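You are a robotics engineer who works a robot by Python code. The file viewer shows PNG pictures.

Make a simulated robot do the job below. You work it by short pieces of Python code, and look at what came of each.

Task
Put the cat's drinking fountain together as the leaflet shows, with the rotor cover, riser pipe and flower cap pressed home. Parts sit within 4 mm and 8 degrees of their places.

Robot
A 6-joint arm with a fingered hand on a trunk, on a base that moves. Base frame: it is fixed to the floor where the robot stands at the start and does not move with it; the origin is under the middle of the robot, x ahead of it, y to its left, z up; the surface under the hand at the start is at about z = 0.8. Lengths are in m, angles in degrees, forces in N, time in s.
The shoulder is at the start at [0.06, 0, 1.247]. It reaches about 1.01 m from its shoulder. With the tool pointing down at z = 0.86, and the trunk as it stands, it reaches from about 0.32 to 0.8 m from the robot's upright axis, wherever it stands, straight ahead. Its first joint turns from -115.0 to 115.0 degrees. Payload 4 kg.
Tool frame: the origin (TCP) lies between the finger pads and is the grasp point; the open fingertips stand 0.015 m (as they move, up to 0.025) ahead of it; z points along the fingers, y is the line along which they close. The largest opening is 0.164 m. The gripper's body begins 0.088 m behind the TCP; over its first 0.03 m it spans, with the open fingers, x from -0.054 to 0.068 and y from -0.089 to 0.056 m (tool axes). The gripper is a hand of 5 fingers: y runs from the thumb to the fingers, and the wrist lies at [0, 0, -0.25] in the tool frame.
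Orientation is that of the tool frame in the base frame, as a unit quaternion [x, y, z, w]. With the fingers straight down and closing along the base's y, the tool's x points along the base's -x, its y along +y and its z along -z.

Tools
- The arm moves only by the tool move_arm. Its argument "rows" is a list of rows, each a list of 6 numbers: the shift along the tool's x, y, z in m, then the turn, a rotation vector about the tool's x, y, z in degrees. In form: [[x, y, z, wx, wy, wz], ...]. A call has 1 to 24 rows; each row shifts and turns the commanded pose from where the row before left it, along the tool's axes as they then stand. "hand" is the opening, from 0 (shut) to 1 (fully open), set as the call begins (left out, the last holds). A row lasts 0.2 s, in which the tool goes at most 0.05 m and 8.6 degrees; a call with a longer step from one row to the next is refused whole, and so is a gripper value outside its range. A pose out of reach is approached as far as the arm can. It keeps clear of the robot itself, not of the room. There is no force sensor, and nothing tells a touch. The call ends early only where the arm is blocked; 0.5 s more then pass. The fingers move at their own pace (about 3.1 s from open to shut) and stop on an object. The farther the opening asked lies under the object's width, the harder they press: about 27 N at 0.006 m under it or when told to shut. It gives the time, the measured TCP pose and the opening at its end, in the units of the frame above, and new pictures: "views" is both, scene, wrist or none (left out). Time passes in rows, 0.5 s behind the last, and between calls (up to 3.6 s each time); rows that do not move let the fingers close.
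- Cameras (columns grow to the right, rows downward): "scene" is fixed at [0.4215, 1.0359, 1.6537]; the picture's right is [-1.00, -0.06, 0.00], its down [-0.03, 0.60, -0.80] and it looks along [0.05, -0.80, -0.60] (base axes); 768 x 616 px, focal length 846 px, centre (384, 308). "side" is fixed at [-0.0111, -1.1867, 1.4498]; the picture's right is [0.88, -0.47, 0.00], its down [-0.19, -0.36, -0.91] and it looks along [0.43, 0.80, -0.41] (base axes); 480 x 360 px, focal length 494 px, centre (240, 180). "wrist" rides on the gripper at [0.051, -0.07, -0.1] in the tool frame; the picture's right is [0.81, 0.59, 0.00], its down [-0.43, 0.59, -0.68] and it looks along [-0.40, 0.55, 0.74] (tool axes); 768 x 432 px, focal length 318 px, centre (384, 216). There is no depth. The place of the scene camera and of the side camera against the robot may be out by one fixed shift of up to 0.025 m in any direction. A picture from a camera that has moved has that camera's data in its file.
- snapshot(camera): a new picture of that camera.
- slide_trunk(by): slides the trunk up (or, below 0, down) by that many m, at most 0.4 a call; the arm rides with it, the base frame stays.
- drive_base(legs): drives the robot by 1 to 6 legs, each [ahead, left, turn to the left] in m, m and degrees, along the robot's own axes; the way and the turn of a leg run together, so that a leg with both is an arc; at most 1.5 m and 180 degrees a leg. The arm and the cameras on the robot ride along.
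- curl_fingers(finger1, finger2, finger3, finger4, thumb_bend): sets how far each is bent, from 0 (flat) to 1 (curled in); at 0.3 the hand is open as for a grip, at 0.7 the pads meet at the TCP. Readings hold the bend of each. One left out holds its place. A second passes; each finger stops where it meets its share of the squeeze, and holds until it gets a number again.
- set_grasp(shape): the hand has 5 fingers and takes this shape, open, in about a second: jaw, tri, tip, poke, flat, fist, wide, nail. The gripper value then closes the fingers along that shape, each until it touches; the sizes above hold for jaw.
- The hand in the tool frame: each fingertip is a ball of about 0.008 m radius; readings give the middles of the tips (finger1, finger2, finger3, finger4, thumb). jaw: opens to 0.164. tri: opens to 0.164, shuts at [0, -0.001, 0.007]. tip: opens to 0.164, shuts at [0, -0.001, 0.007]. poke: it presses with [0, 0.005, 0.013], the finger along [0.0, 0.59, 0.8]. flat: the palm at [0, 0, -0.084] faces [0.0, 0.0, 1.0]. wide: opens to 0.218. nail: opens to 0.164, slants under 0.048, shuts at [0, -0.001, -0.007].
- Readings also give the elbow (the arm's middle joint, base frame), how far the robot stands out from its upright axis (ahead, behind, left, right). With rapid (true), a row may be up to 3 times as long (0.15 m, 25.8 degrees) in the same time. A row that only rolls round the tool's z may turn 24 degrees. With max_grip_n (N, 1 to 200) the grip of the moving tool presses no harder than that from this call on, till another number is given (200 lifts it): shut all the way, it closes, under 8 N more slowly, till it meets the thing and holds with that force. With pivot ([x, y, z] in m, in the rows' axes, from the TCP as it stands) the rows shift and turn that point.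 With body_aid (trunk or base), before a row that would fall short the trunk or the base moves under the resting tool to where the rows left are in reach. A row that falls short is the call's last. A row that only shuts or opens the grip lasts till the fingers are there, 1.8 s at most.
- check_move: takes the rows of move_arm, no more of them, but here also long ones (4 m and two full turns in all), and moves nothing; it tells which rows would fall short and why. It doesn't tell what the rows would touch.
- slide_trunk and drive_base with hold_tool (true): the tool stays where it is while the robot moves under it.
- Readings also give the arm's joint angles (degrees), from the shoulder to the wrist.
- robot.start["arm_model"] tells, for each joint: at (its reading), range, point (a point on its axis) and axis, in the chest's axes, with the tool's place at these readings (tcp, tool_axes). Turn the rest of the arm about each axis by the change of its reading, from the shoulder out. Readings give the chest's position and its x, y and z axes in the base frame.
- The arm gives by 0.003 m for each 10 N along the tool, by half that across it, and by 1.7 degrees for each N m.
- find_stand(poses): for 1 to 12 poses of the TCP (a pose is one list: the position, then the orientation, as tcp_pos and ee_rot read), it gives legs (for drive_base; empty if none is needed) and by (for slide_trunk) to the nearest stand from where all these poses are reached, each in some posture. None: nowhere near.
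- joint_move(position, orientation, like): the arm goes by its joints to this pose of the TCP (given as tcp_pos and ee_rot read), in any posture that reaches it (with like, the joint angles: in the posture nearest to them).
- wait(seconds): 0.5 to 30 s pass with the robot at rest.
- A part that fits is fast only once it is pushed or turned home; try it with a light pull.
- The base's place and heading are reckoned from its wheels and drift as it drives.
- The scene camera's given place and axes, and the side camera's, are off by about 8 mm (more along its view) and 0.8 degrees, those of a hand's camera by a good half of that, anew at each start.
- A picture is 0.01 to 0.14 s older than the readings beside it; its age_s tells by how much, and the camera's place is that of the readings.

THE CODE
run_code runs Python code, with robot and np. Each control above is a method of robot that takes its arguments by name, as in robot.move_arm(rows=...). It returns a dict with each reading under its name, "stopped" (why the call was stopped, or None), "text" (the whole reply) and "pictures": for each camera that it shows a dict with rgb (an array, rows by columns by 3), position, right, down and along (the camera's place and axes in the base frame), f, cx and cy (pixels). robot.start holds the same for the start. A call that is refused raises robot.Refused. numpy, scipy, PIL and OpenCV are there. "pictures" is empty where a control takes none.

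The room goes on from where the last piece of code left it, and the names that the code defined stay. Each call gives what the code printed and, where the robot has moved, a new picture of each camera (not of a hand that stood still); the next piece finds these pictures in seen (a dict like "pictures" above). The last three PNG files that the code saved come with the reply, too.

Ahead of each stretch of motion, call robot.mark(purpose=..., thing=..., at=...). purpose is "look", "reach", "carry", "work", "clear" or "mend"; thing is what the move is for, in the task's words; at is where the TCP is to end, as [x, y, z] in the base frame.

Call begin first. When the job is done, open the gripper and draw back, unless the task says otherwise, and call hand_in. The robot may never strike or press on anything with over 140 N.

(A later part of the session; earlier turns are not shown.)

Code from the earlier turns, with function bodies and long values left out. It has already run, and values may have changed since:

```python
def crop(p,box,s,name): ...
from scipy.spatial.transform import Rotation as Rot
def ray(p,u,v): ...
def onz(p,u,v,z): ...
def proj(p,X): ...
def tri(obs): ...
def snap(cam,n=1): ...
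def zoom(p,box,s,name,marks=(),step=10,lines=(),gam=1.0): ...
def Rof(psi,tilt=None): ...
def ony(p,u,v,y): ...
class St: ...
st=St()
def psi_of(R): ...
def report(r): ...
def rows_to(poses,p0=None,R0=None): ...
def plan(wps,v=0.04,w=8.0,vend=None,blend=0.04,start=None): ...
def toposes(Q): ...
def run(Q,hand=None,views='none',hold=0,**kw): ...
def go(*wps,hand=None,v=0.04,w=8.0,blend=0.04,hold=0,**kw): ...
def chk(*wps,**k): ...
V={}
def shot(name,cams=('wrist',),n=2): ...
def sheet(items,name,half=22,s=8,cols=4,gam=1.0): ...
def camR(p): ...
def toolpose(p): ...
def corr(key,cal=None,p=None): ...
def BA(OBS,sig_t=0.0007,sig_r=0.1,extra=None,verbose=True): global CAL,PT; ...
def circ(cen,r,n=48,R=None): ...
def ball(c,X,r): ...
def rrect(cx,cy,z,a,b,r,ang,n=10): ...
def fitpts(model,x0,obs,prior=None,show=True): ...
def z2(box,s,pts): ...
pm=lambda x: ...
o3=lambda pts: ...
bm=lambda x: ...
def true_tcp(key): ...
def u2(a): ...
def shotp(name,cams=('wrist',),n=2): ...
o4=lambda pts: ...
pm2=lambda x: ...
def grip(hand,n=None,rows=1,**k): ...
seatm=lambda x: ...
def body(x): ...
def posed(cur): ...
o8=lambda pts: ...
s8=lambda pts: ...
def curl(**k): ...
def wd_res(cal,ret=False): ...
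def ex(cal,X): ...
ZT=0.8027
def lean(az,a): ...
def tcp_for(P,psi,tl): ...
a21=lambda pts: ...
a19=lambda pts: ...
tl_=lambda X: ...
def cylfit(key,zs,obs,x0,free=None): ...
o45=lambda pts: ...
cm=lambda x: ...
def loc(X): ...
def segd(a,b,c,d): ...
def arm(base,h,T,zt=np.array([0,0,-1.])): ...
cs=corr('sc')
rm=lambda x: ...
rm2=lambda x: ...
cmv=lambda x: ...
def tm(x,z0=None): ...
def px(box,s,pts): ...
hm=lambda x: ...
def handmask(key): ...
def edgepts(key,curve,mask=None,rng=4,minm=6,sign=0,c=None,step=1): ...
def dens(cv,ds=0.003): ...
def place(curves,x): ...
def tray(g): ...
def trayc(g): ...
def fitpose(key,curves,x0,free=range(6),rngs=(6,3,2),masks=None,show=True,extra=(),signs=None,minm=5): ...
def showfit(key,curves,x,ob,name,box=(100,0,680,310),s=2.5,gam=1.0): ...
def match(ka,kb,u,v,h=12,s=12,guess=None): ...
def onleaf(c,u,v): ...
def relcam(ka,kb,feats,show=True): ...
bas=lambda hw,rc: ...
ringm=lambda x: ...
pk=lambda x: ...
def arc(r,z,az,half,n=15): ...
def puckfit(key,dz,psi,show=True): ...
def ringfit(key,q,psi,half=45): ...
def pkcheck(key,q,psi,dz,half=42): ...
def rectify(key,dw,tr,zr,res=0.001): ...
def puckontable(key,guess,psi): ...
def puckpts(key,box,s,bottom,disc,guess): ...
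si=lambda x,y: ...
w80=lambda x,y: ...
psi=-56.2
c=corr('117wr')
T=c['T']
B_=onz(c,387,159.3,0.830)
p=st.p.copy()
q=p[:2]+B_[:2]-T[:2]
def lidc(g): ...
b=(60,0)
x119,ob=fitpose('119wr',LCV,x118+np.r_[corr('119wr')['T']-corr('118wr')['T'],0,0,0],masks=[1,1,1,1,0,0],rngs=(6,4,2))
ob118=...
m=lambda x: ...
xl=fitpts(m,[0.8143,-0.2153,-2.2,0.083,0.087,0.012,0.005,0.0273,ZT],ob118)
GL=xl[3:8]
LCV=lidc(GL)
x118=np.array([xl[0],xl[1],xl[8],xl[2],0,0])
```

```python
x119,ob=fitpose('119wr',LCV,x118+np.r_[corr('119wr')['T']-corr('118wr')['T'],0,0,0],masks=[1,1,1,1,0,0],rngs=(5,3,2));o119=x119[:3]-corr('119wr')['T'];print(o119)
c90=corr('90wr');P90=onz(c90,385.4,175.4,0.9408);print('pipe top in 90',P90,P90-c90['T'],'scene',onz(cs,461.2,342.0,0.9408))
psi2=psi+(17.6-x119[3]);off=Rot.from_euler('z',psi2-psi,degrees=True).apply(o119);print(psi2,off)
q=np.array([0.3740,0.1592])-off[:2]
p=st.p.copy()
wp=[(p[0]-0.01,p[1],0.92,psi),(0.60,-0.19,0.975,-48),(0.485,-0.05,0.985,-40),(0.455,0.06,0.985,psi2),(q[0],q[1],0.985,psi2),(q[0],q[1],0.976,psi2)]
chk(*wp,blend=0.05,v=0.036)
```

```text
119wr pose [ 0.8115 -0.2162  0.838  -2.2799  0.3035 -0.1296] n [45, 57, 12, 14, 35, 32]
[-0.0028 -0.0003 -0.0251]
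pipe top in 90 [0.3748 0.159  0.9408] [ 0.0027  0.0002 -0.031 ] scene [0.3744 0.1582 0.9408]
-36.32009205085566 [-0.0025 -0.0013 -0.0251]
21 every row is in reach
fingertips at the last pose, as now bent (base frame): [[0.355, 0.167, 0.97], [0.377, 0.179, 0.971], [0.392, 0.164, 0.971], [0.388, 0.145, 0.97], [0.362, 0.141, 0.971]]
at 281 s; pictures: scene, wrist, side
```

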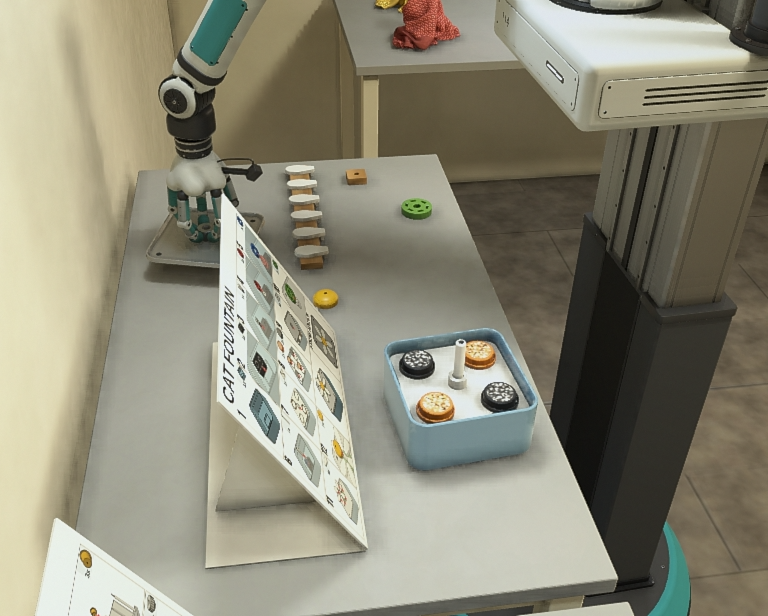

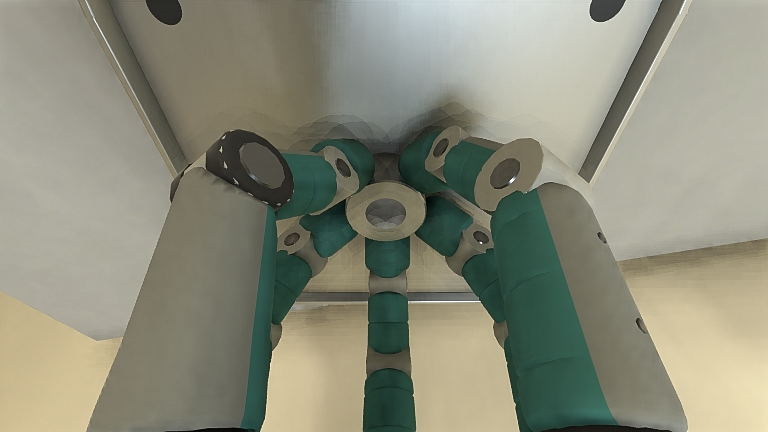

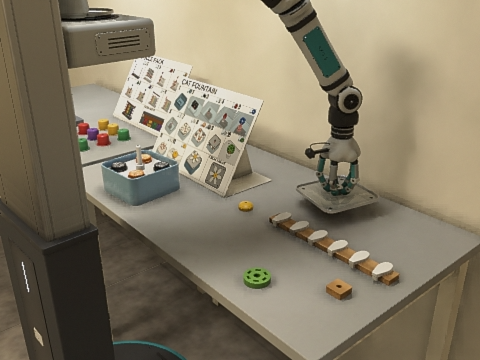

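```python
go(*wp,blend=0.05,v=0.036);psi=psi2
shotp('120',('wrist','scene','side'),n=3)
T=corr('120wr')['T']
x120,ob=fitpose('120wr',LCV,np.r_[T+off,17.6,x119[4:]],masks=[1,1,1,1,0,0],rngs=(7,4,2))
showfit('120wr',LCV,x120,ob,'a.png',box=(60,0,720,330),s=2.2);print('off',(x120[:3]-T)*1000)
F=[(88,200,0.815),(38,303,0.825),(85,280,0.81),(735,259,0.83),(700,328,0.85),(440,355,'L'),(462,348,'L'),(350,353,'L'),(330,388,'L'),(313,388,'L'),(480,392,'L'),(435,390,'L'),(295,343,'L')]
dx=relcam('90wr','120wr',F)
print('lid vs pipe (90 frame)',np.round((x120[:3]+dx[:3]-P90)*1000,1))
x_,ob=fitpose('120sc',LCV[1:2],x120,free=[0,1,3],rngs=(2,1.5),minm=12)
showfit('120sc',LCV,x_,ob,'b.png',box=(375,280,555,440),s=6)
```

```text
t 286.5 tcp [0.3761, 0.1611, 0.9744] err mm [-0.4  0.6 -1.6] rot err [ 0.04  0.11 -0.15] w 0.0304 stop None
120 true [0.376  0.1611 0.9764] off mm [-0.5  0.7  0.4] rot [ 0.09  0.   -0.05] tips [[20.5, -6.2, 6.0], [10.7, 14.9, 4.5], [-9.5, 12.8, 5.5], [-18.2, -5.8, 5.2], [0.0, -23.5, 5.2]]
120wr pose [ 0.3733  0.1598  0.9513 17.3426 -0.0368 -0.2169] n [43, 60, 12, 14, 36, 31]
off [ -2.6656  -1.2953 -25.1787]
n 11 dT mm [ 0.64 -0.82  1.58] +- [0.22 0.14 0.25] rot [-0.02  0.02 -0.04] res 0.09
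lid vs pipe (90 frame) [-0.9  0.  12. ]
120sc pose [ 0.3741  0.1612  0.9513 16.716  -0.0368 -0.2169] n [162]
at 286 s; pictures: scene, wrist, side, a.png, b.png
```

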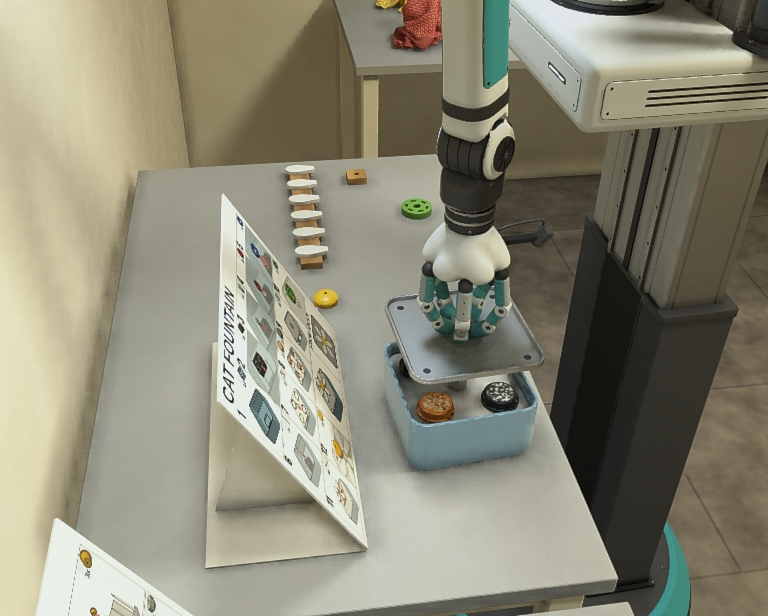

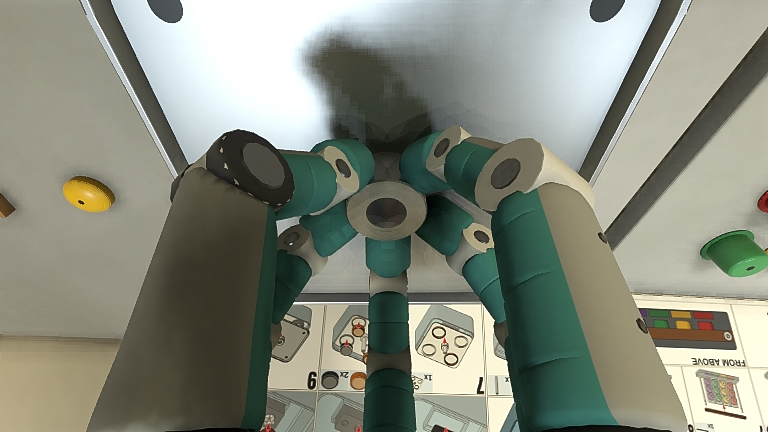

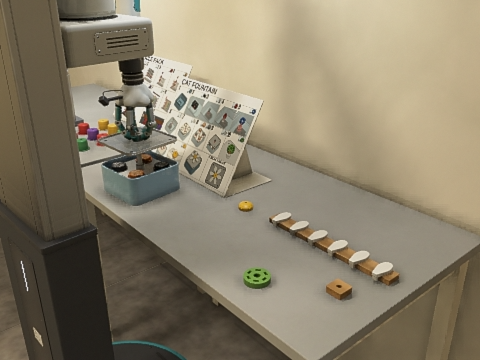

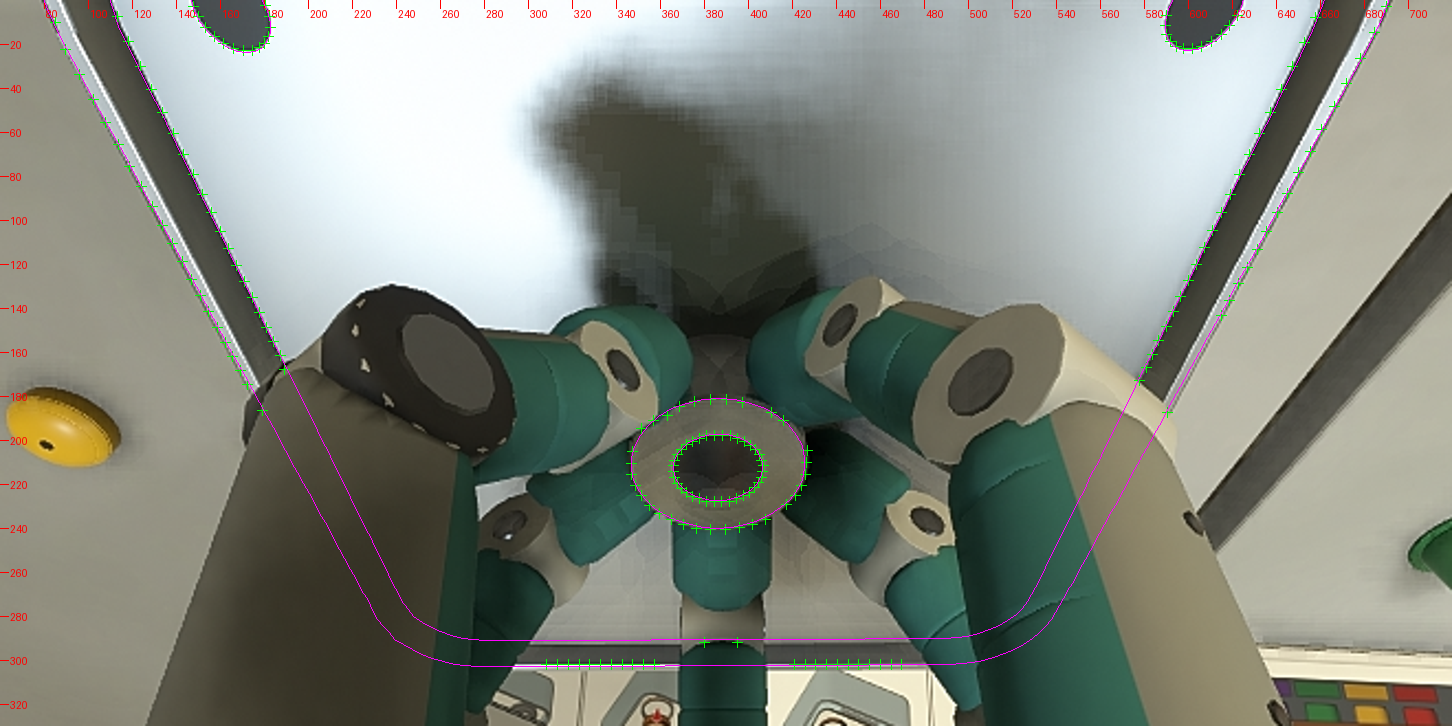

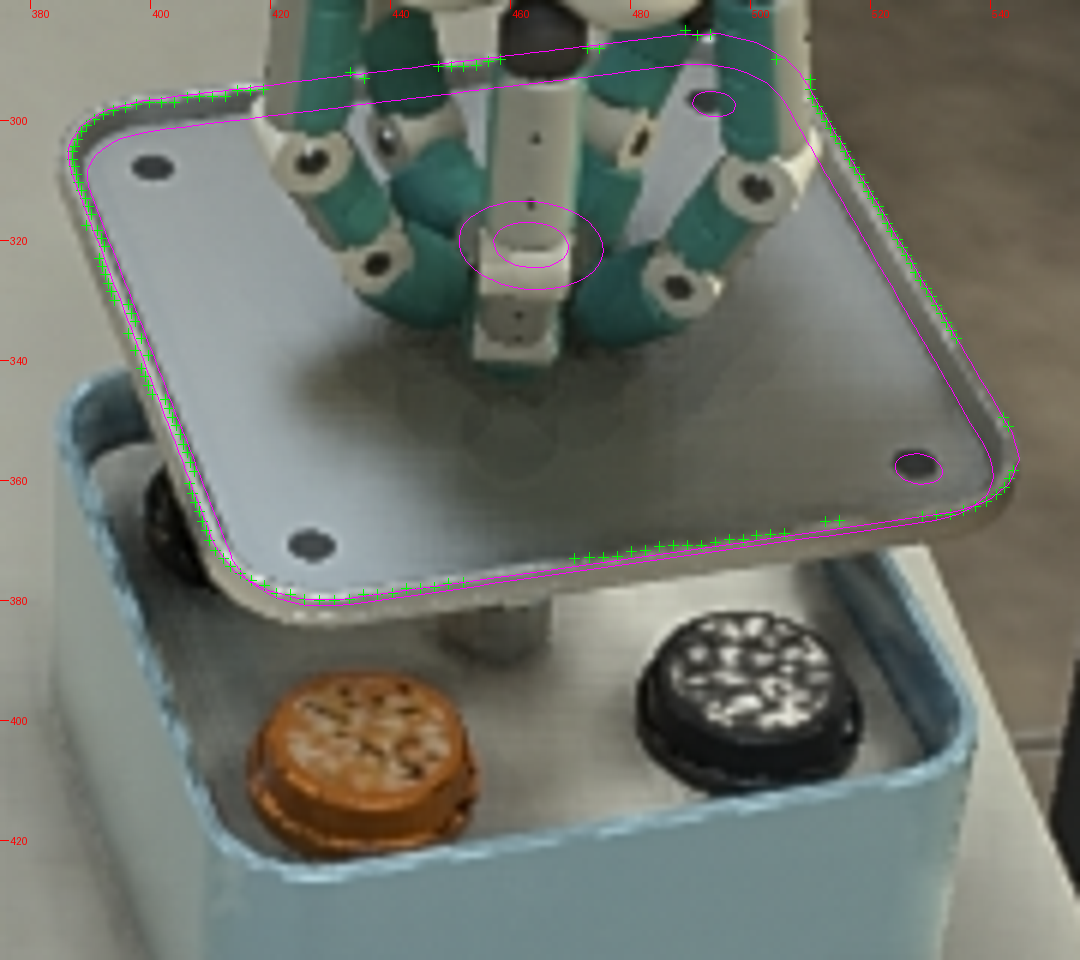

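```python
p=st.p.copy();psi=psi+0.4
go((p[0]+0.0004,p[1],0.967,psi),(p[0]+0.0004,p[1],0.952,psi),v=0.0045,blend=0.002)
shotp('121',('wrist',),n=2)
T=corr('121wr')['T']
x121,ob=fitpose('121wr',LCV,np.r_[T+x120[:3]-corr('120wr')['T'],x120[3]+.4,x120[4:]],masks=[1,1,1,1,0,0],rngs=(5,3,2));print('off',(x121[:3]-T)*1000)
sheet([('120wr',388,210),('121wr',388,210)],'a.png',half=40,s=7,cols=2,gam=0.8)
```

```text
t 288.2 tcp [0.3757, 0.1587, 0.9528] err mm [-1.2 -1.8  0.8] rot err [-0.07  0.14  0.03] w 0.0301 stop None
121 true [0.377  0.1591 0.9523] off mm [ 0.1 -1.3  0.3] rot [-0.    0.12 -0.03] tips [[21.8, -7.3, 6.6], [11.1, 15.1, 6.6], [-8.7, 12.7, 5.4], [-18.2, -5.8, 5.2], [0.0, -23.5, 5.2]]
121wr pose [ 0.374   0.1577  0.9271 18.2482 -0.2757  0.3025] n [46, 58, 12, 14, 36, 31]
off [ -2.9134  -1.4521 -25.2598]
at 288 s; pictures: scene, wrist, side, a.png
```

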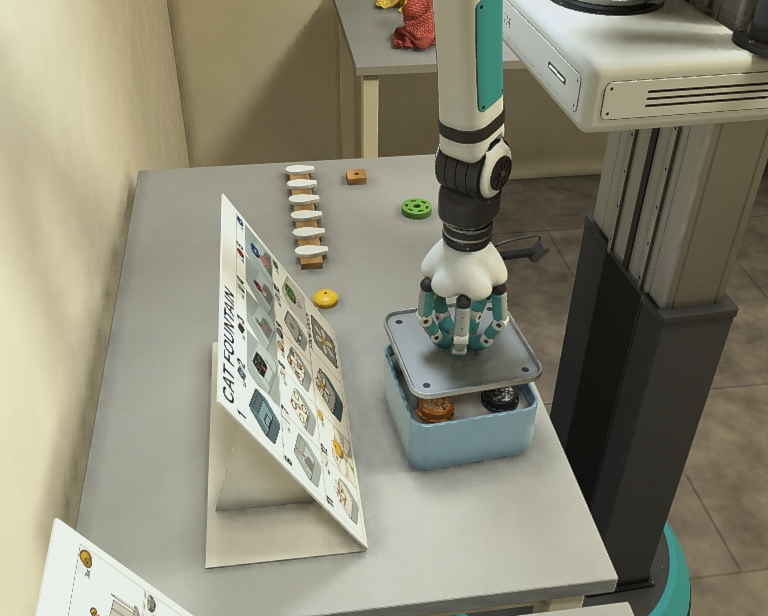

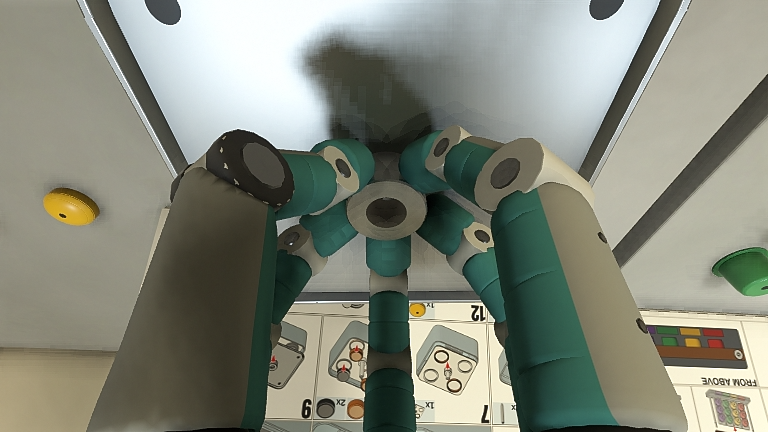

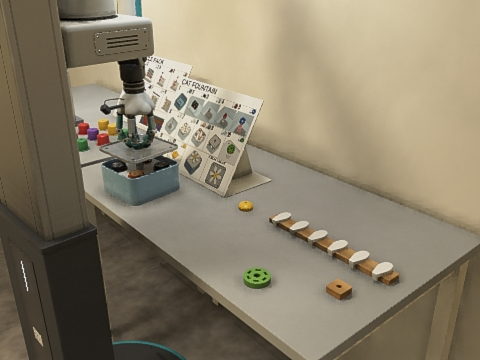

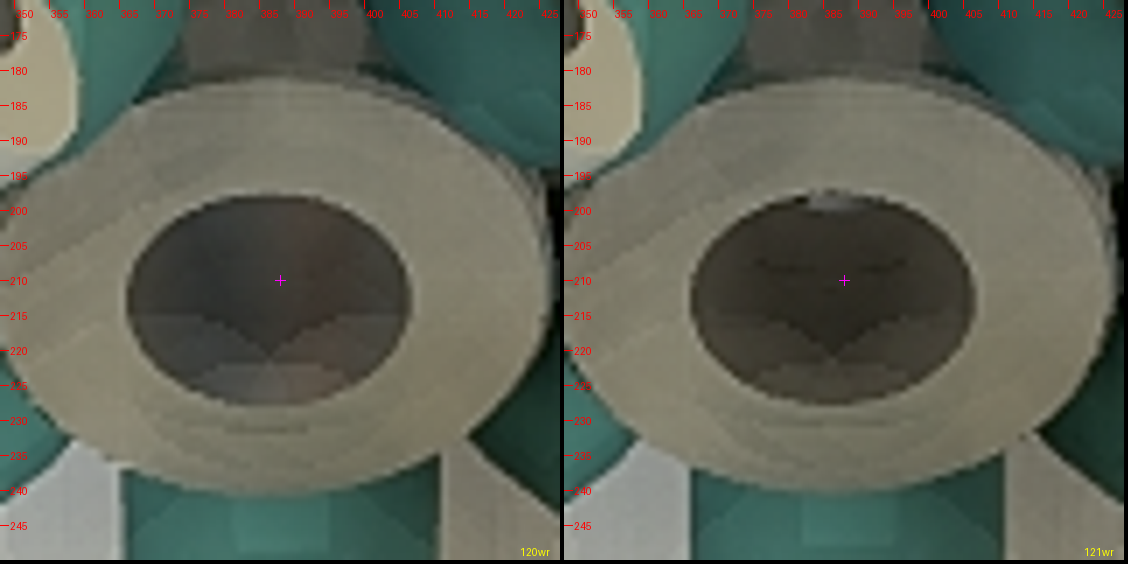

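```python
p=st.p.copy();psi=psi-0.4
go((p[0],p[1]+0.0004,0.94,psi),(p[0],p[1]+0.0004,0.9145,psi),v=0.011,blend=0.002)
shotp('122',('wrist','scene','side'),n=3)
T=corr('122wr')['T']
x122,ob=fitpose('122wr',LCV,np.r_[T+x121[:3]-corr('121wr')['T'],x121[3]-.4,x121[4:]],masks=[1,1,1,1,0,0],rngs=(5,3,2));print('off',(x122[:3]-T)*1000)
LH=[circ([sx*0.066,sy*0.066,0.0076],0.0049,n=16) for sx,sy in((1,1),(-1,1),(1,-1))]
x_,ob=fitpose('122sc',LH,x122,free=[0,1,3],rngs=(2,1.5),minm=8)
showfit('122sc',LH,x_,ob,'b.png',box=(375,310,555,470),s=6)
zoom(V['122si'],(90,135,190,210),10,'a.png')
```

```text
t 289.6 tcp [0.3778, 0.1608, 0.9144] err mm [ 0.9 -0.1 -0.1] rot err [-0.07  0.14 -0.04] w 0.0302 stop None
122 true [0.3779 0.1601 0.9154] off mm [ 1.  -0.7  0.9] rot [ 0.01  0.09 -0.07] tips [[20.9, -6.3, 6.0], [11.1, 15.1, 6.6], [-8.7, 12.7, 5.4], [-18.2, -5.8, 5.2], [0.0, -23.5, 5.2]]
122wr pose [ 0.3749  0.1587  0.8901 17.4541 -0.4885  0.1818] n [45, 59, 12, 14, 18, 30]
off [ -2.9933  -1.452  -25.2949]
122sc pose [ 0.3758  0.1598  0.8901 16.8065 -0.4885  0.1818] n [16, 16, 16]
at 290 s; pictures: scene, wrist, side, b.png, a.png
```

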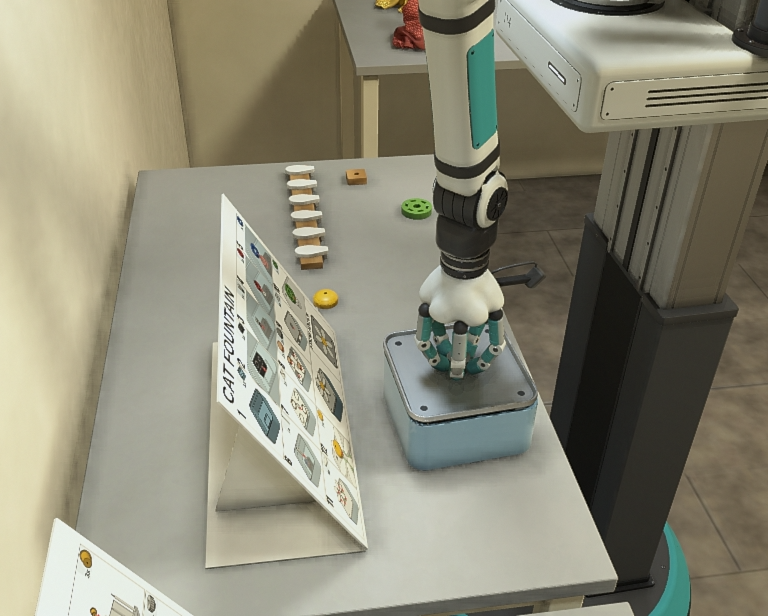

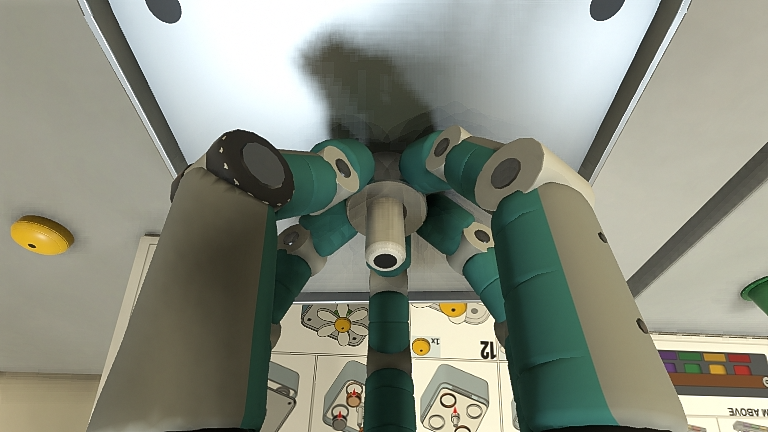

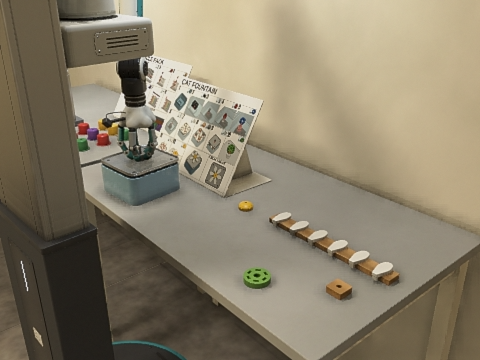

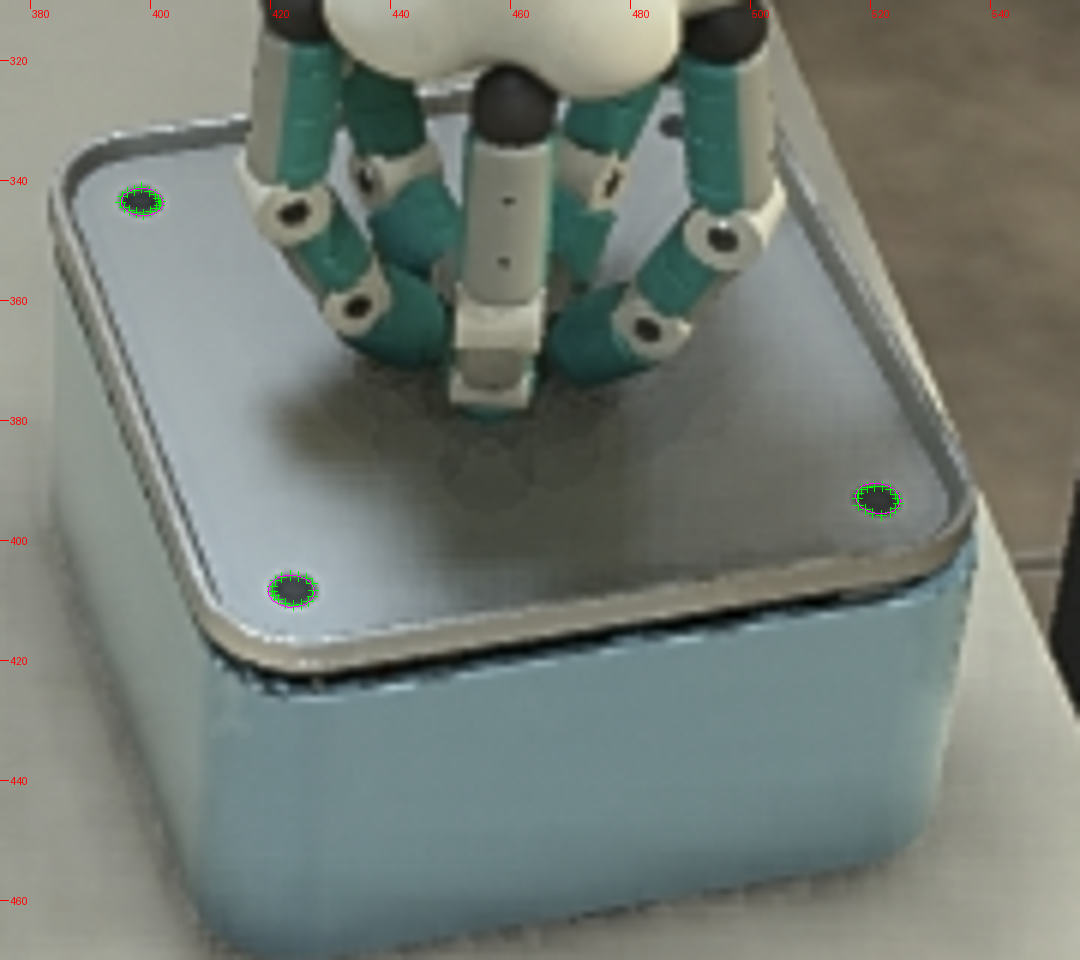

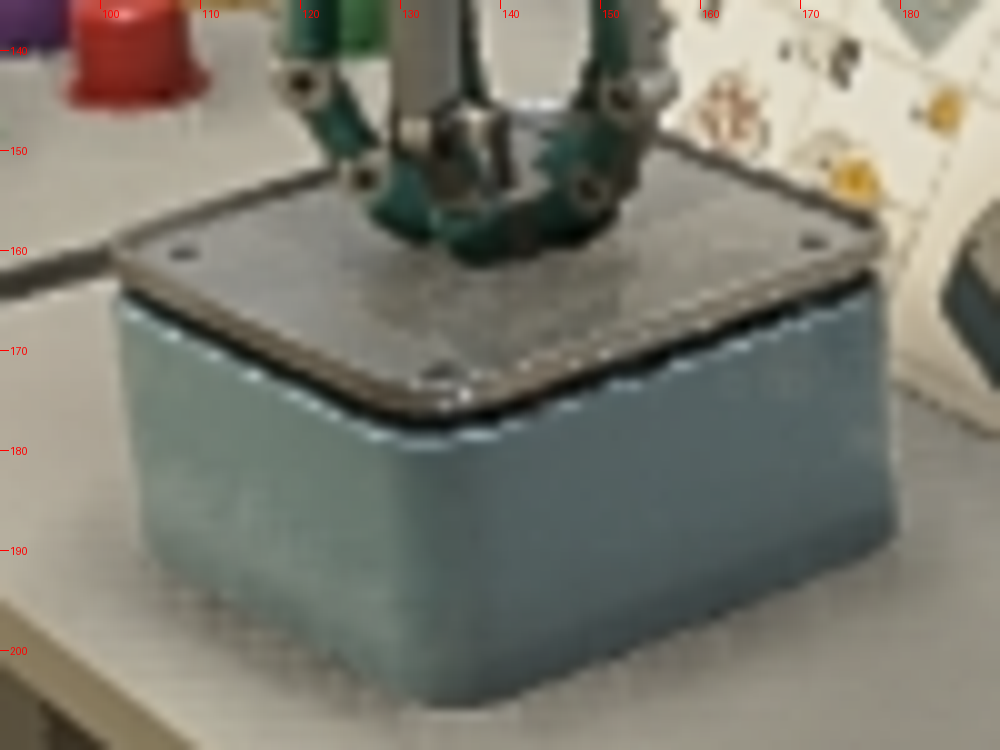

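```python
p=st.p.copy();psi=psi+0.5
go((p[0]-0.0012,p[1]+0.0004,0.913,psi),(p[0]-0.0012,p[1]+0.0004,0.905,psi),v=0.003,w=1,blend=0.0005)
shotp('123',('wrist','scene','side'),n=3)
T=corr('123wr')['T']
x123,ob=fitpose('123wr',LCV,np.r_[T+x122[:3]-corr('122wr')['T'],x122[3]+.5,x122[4:]],masks=[1,1,1,1,0,0],rngs=(5,3,2));print('off',(x123[:3]-T)*1000)
x_,ob=fitpose('123sc',LH,x123,free=[0,1,3],rngs=(2,1.5),minm=8)
showfit('123sc',LH,x_,ob,'b.png',box=(375,310,555,470),s=6)
zoom(V['123si'],(90,135,190,210),10,'a.png')
```

```text
t 291.1 tcp [0.3758, 0.1606, 0.906] err mm [ 0.1 -0.7  1. ] rot err [-0.07  0.14 -0.18] w 0.0301 stop None
123 true [0.3753 0.1597 0.9067] off mm [-0.3 -1.6  1.7] rot [-0.1   0.19 -0.14] tips [[20.9, -6.3, 6.0], [11.1, 15.1, 6.6], [-8.7, 12.7, 5.4], [-18.8, -6.9, 5.0], [0.0, -23.5, 5.2]]
123wr pose [ 0.3722  0.1581  0.8814 17.6502 -0.2569  0.7666] n [47, 63, 12, 12, 22, 28]
off [ -3.1413  -1.5094 -25.3257]
123sc pose [ 0.3738  0.1586  0.8814 17.01   -0.2569  0.7666] n [16, 16, 16]
at 291 s; pictures: scene, wrist, side, b.png, a.png
```

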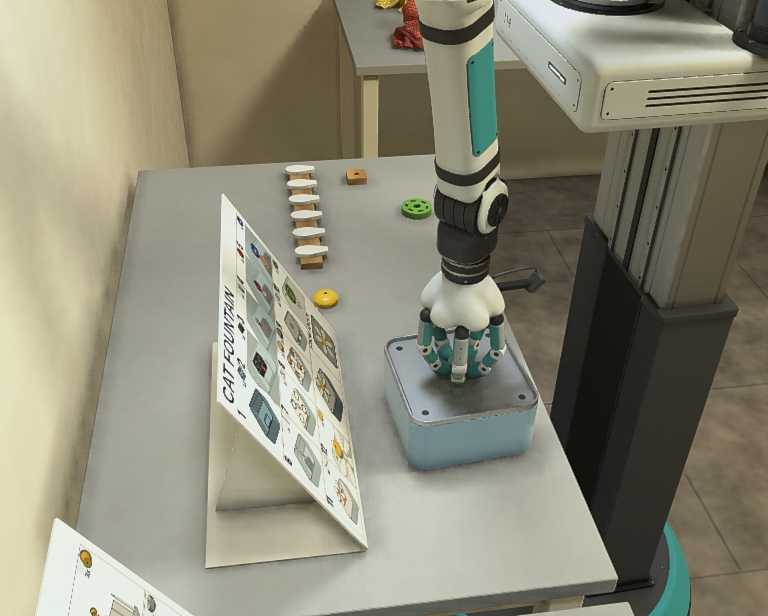

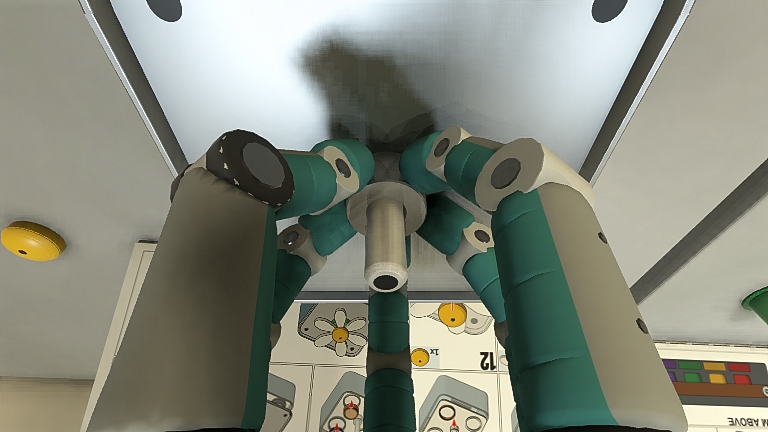

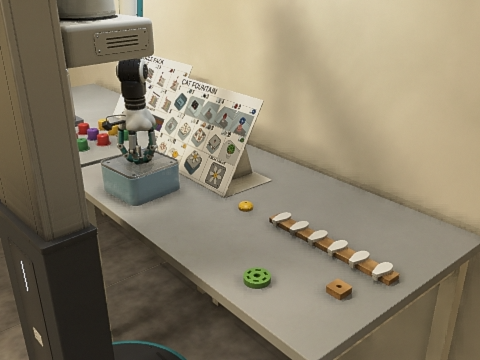

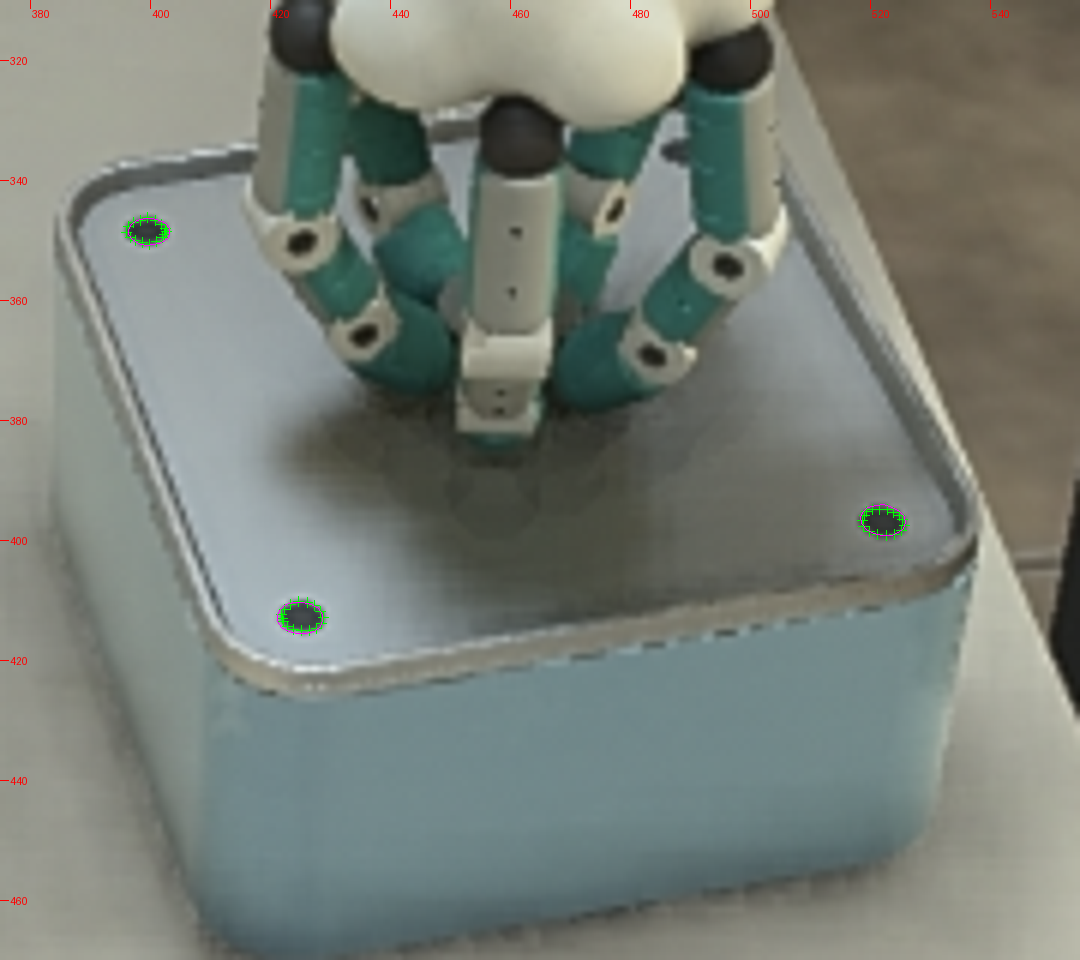

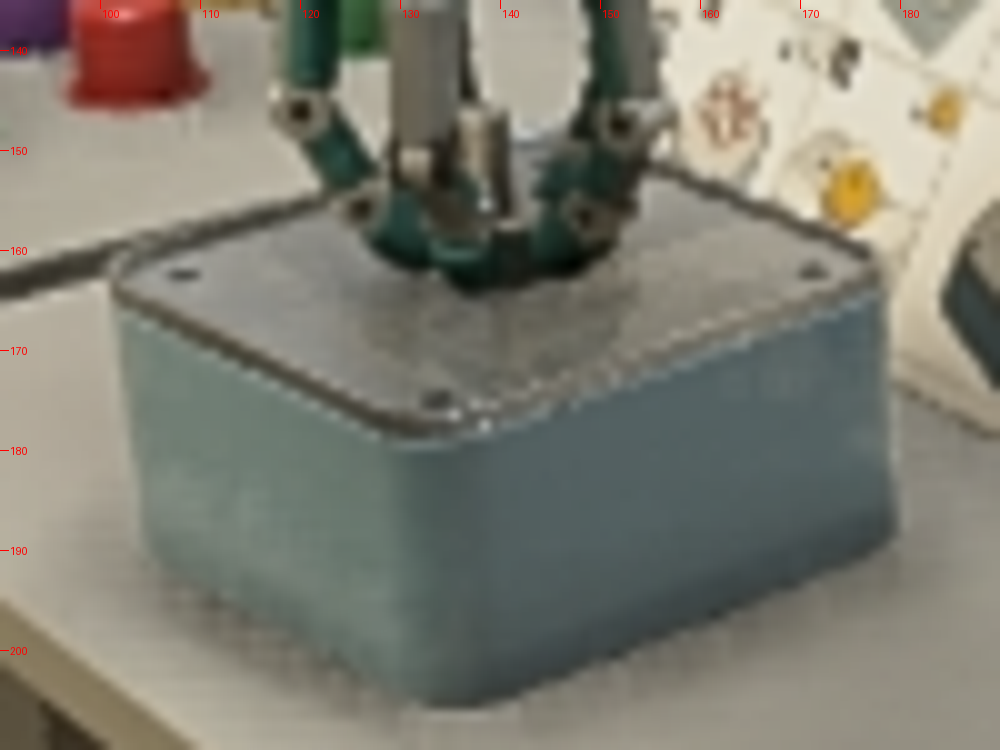

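```python
p=st.p.copy()
go((p[0],p[1],0.903,psi),(p[0],p[1],0.9062,psi),v=0.002,blend=0.0001)
robot.mark(purpose='clear',thing='lid',at=[p[0],p[1],0.972])
grip(0.28,10)
go((p[0]-0.001,p[1]-0.001,0.972,psi),v=0.03)
shotp('124',('wrist','scene','side'),n=3)
xL,ob=fitpose('124wr',LCV,[0.3735,0.159,0.8814,17.6,0,0],masks=[1,1,1,1,1,1],rngs=(4,3,2))
showfit('124wr',LCV,xL,ob,'a.png',box=(180,0,600,260),s=3.5)
zoom(V['124sc'],(375,310,555,470),6,'b.png')
```

```text
t 292.4 tcp [0.3757, 0.1597, 0.9065] err mm [ 0.  -1.6  0.3] rot err [-0.22  0.07 -0.18] w 0.0301 stop None
t 293.9 tcp [0.3754, 0.1598, 0.9067] err mm [-0.3 -1.5  0.5] rot err [-0.22  0.07 -0.18] w 0.0453 stop None
tips [[30.6, -9.8, 7.8], [18.5, 25.1, 5.2], [-17.4, 25.4, 6.2], [-30.6, -10.5, 5.8], [0.3, -31.2, 6.9]] [0.59, 0.59, 0.59, 0.59, 0.59]
t 295.3 tcp [0.3737, 0.1596, 0.9723] err mm [-1.  -0.7  0.3] rot err [-0.22  0.07 -0.18] w 0.0465 stop None
124 true [0.3742 0.1592 0.9734] off mm [-0.5 -1.   1.4] rot [-0.12  0.1  -0.07] tips [[29.0, -9.7, 7.2], [18.5, 25.1, 5.2], [-17.4, 25.4, 6.2], [-30.6, -10.5, 5.8], [-0.3, -31.7, 6.5]]
124wr pose [ 0.3737  0.1587  0.8802 16.1446 -0.1345 -0.432 ] n [37, 34, 20, 20]
at 295 s; pictures: scene, wrist, side, a.png, b.png
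```

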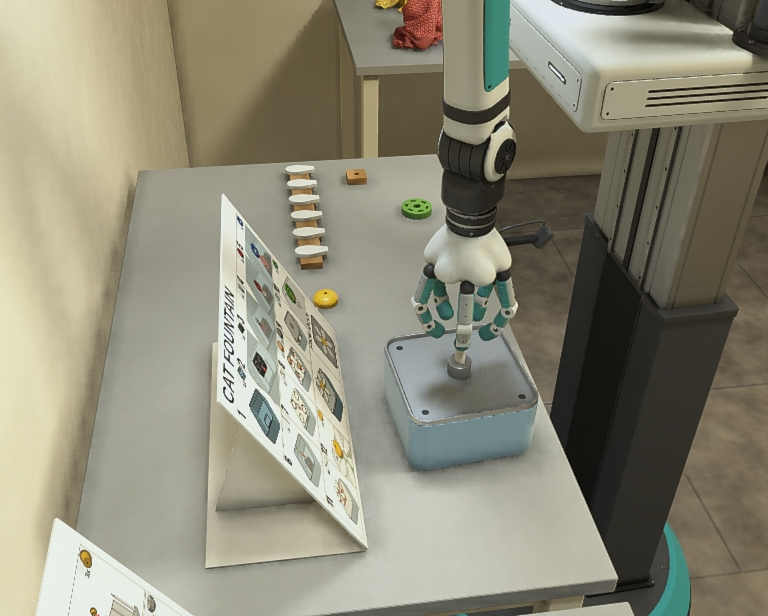

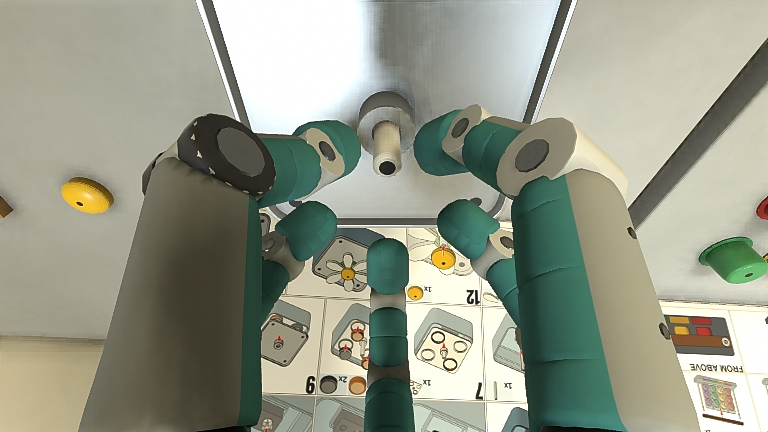

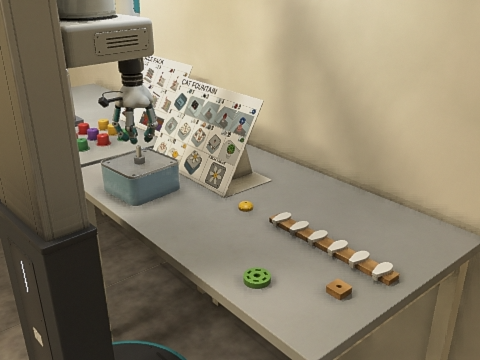

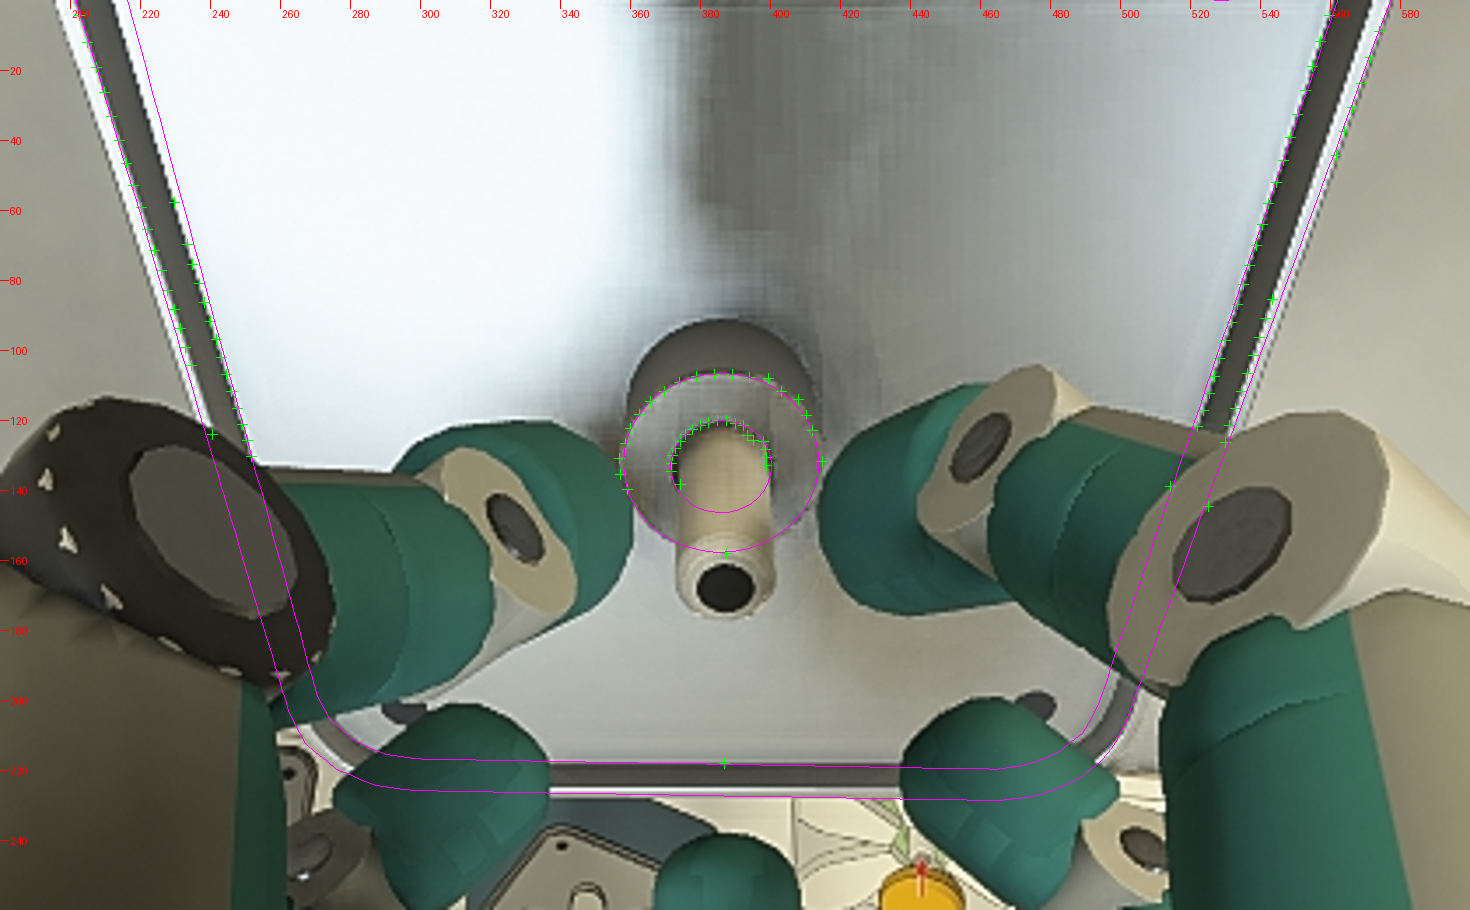

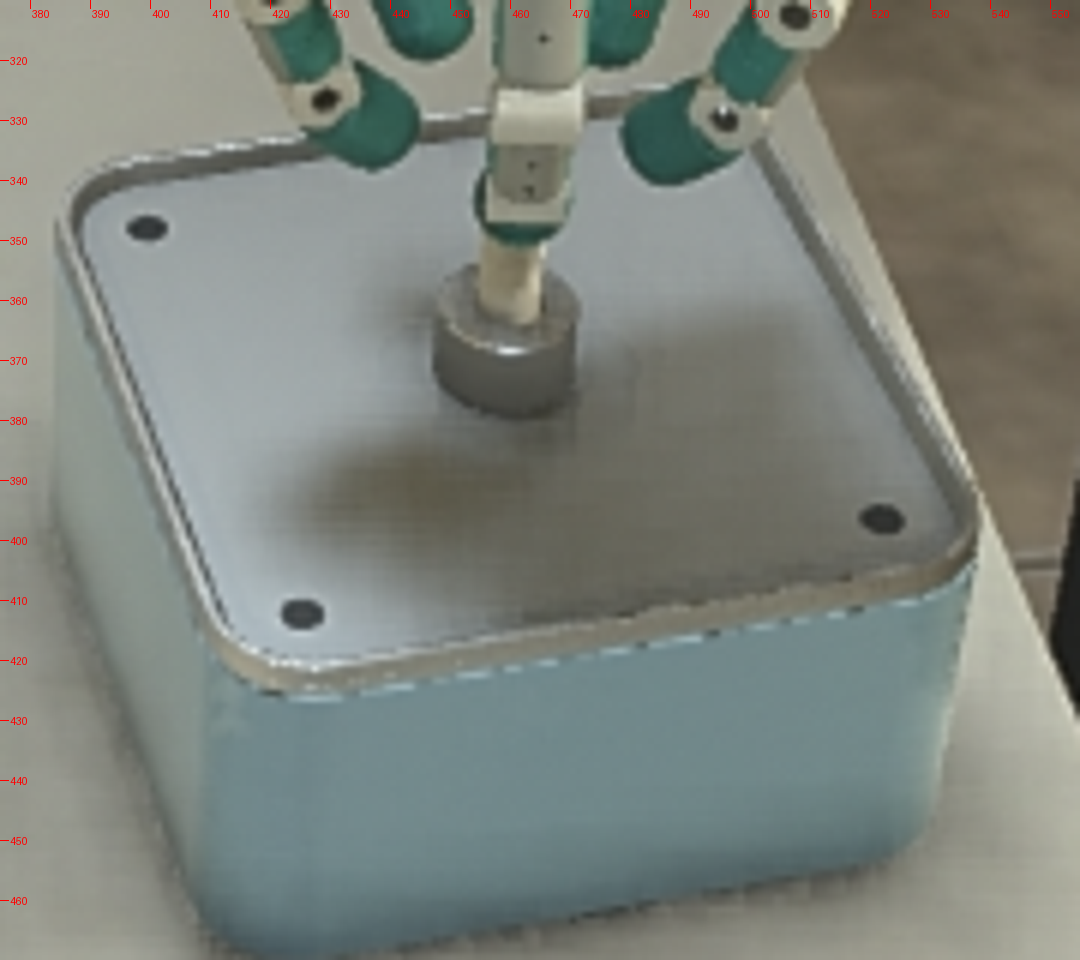

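```python
c124=corr('124wr');P124=onz(c124,387.2,167.7,0.9408);print('pipe',P124,P124-c124['T'])
robot.mark(purpose='reach',thing='green petal hub',at=[0.4472,-0.411,0.817])
psi=-32.0
wp=[(0.46,0.02,0.97,-35),(0.4475,-0.39,0.915,psi),(0.4475,-0.411,0.862,psi)]
chk(*wp,blend=0.045,v=0.042)
go(*wp,blend=0.045,v=0.042,hand=0.47)
shotp('125',('wrist','scene'),n=3)
c=corr('125wr');T=c['T']
zoom(V['125wr'],(315,80,460,205),7,'a.png',gam=1.0,step=5)
```

```text
pipe [0.3733 0.1592 0.9408] [-0.0008 -0.0001 -0.0326]
17 every row is in reach
fingertips at the last pose, as now bent (base frame): [[0.418, -0.405, 0.857], [0.445, -0.381, 0.858], [0.476, -0.4, 0.858], [0.468, -0.436, 0.858], [0.431, -0.438, 0.858]]
t 299.8 tcp [0.4471, -0.4136, 0.8618] err mm [-0.4 -2.6 -0.2] rot err [-0.11  0.03  0.06] w 0.077 stop None
125 true [ 0.4475 -0.412   0.8624] off mm [ 0.  -1.   0.4] rot [-0.26 -0.11  0.01] tips [[44.5, -14.5, 7.5], [27.8, 37.5, 7.1], [-27.4, 37.6, 5.8], [-43.9, -13.9, 6.0], [-0.3, -46.4, 7.0]]
at 300 s; pictures: scene, wrist, side, a.png
```

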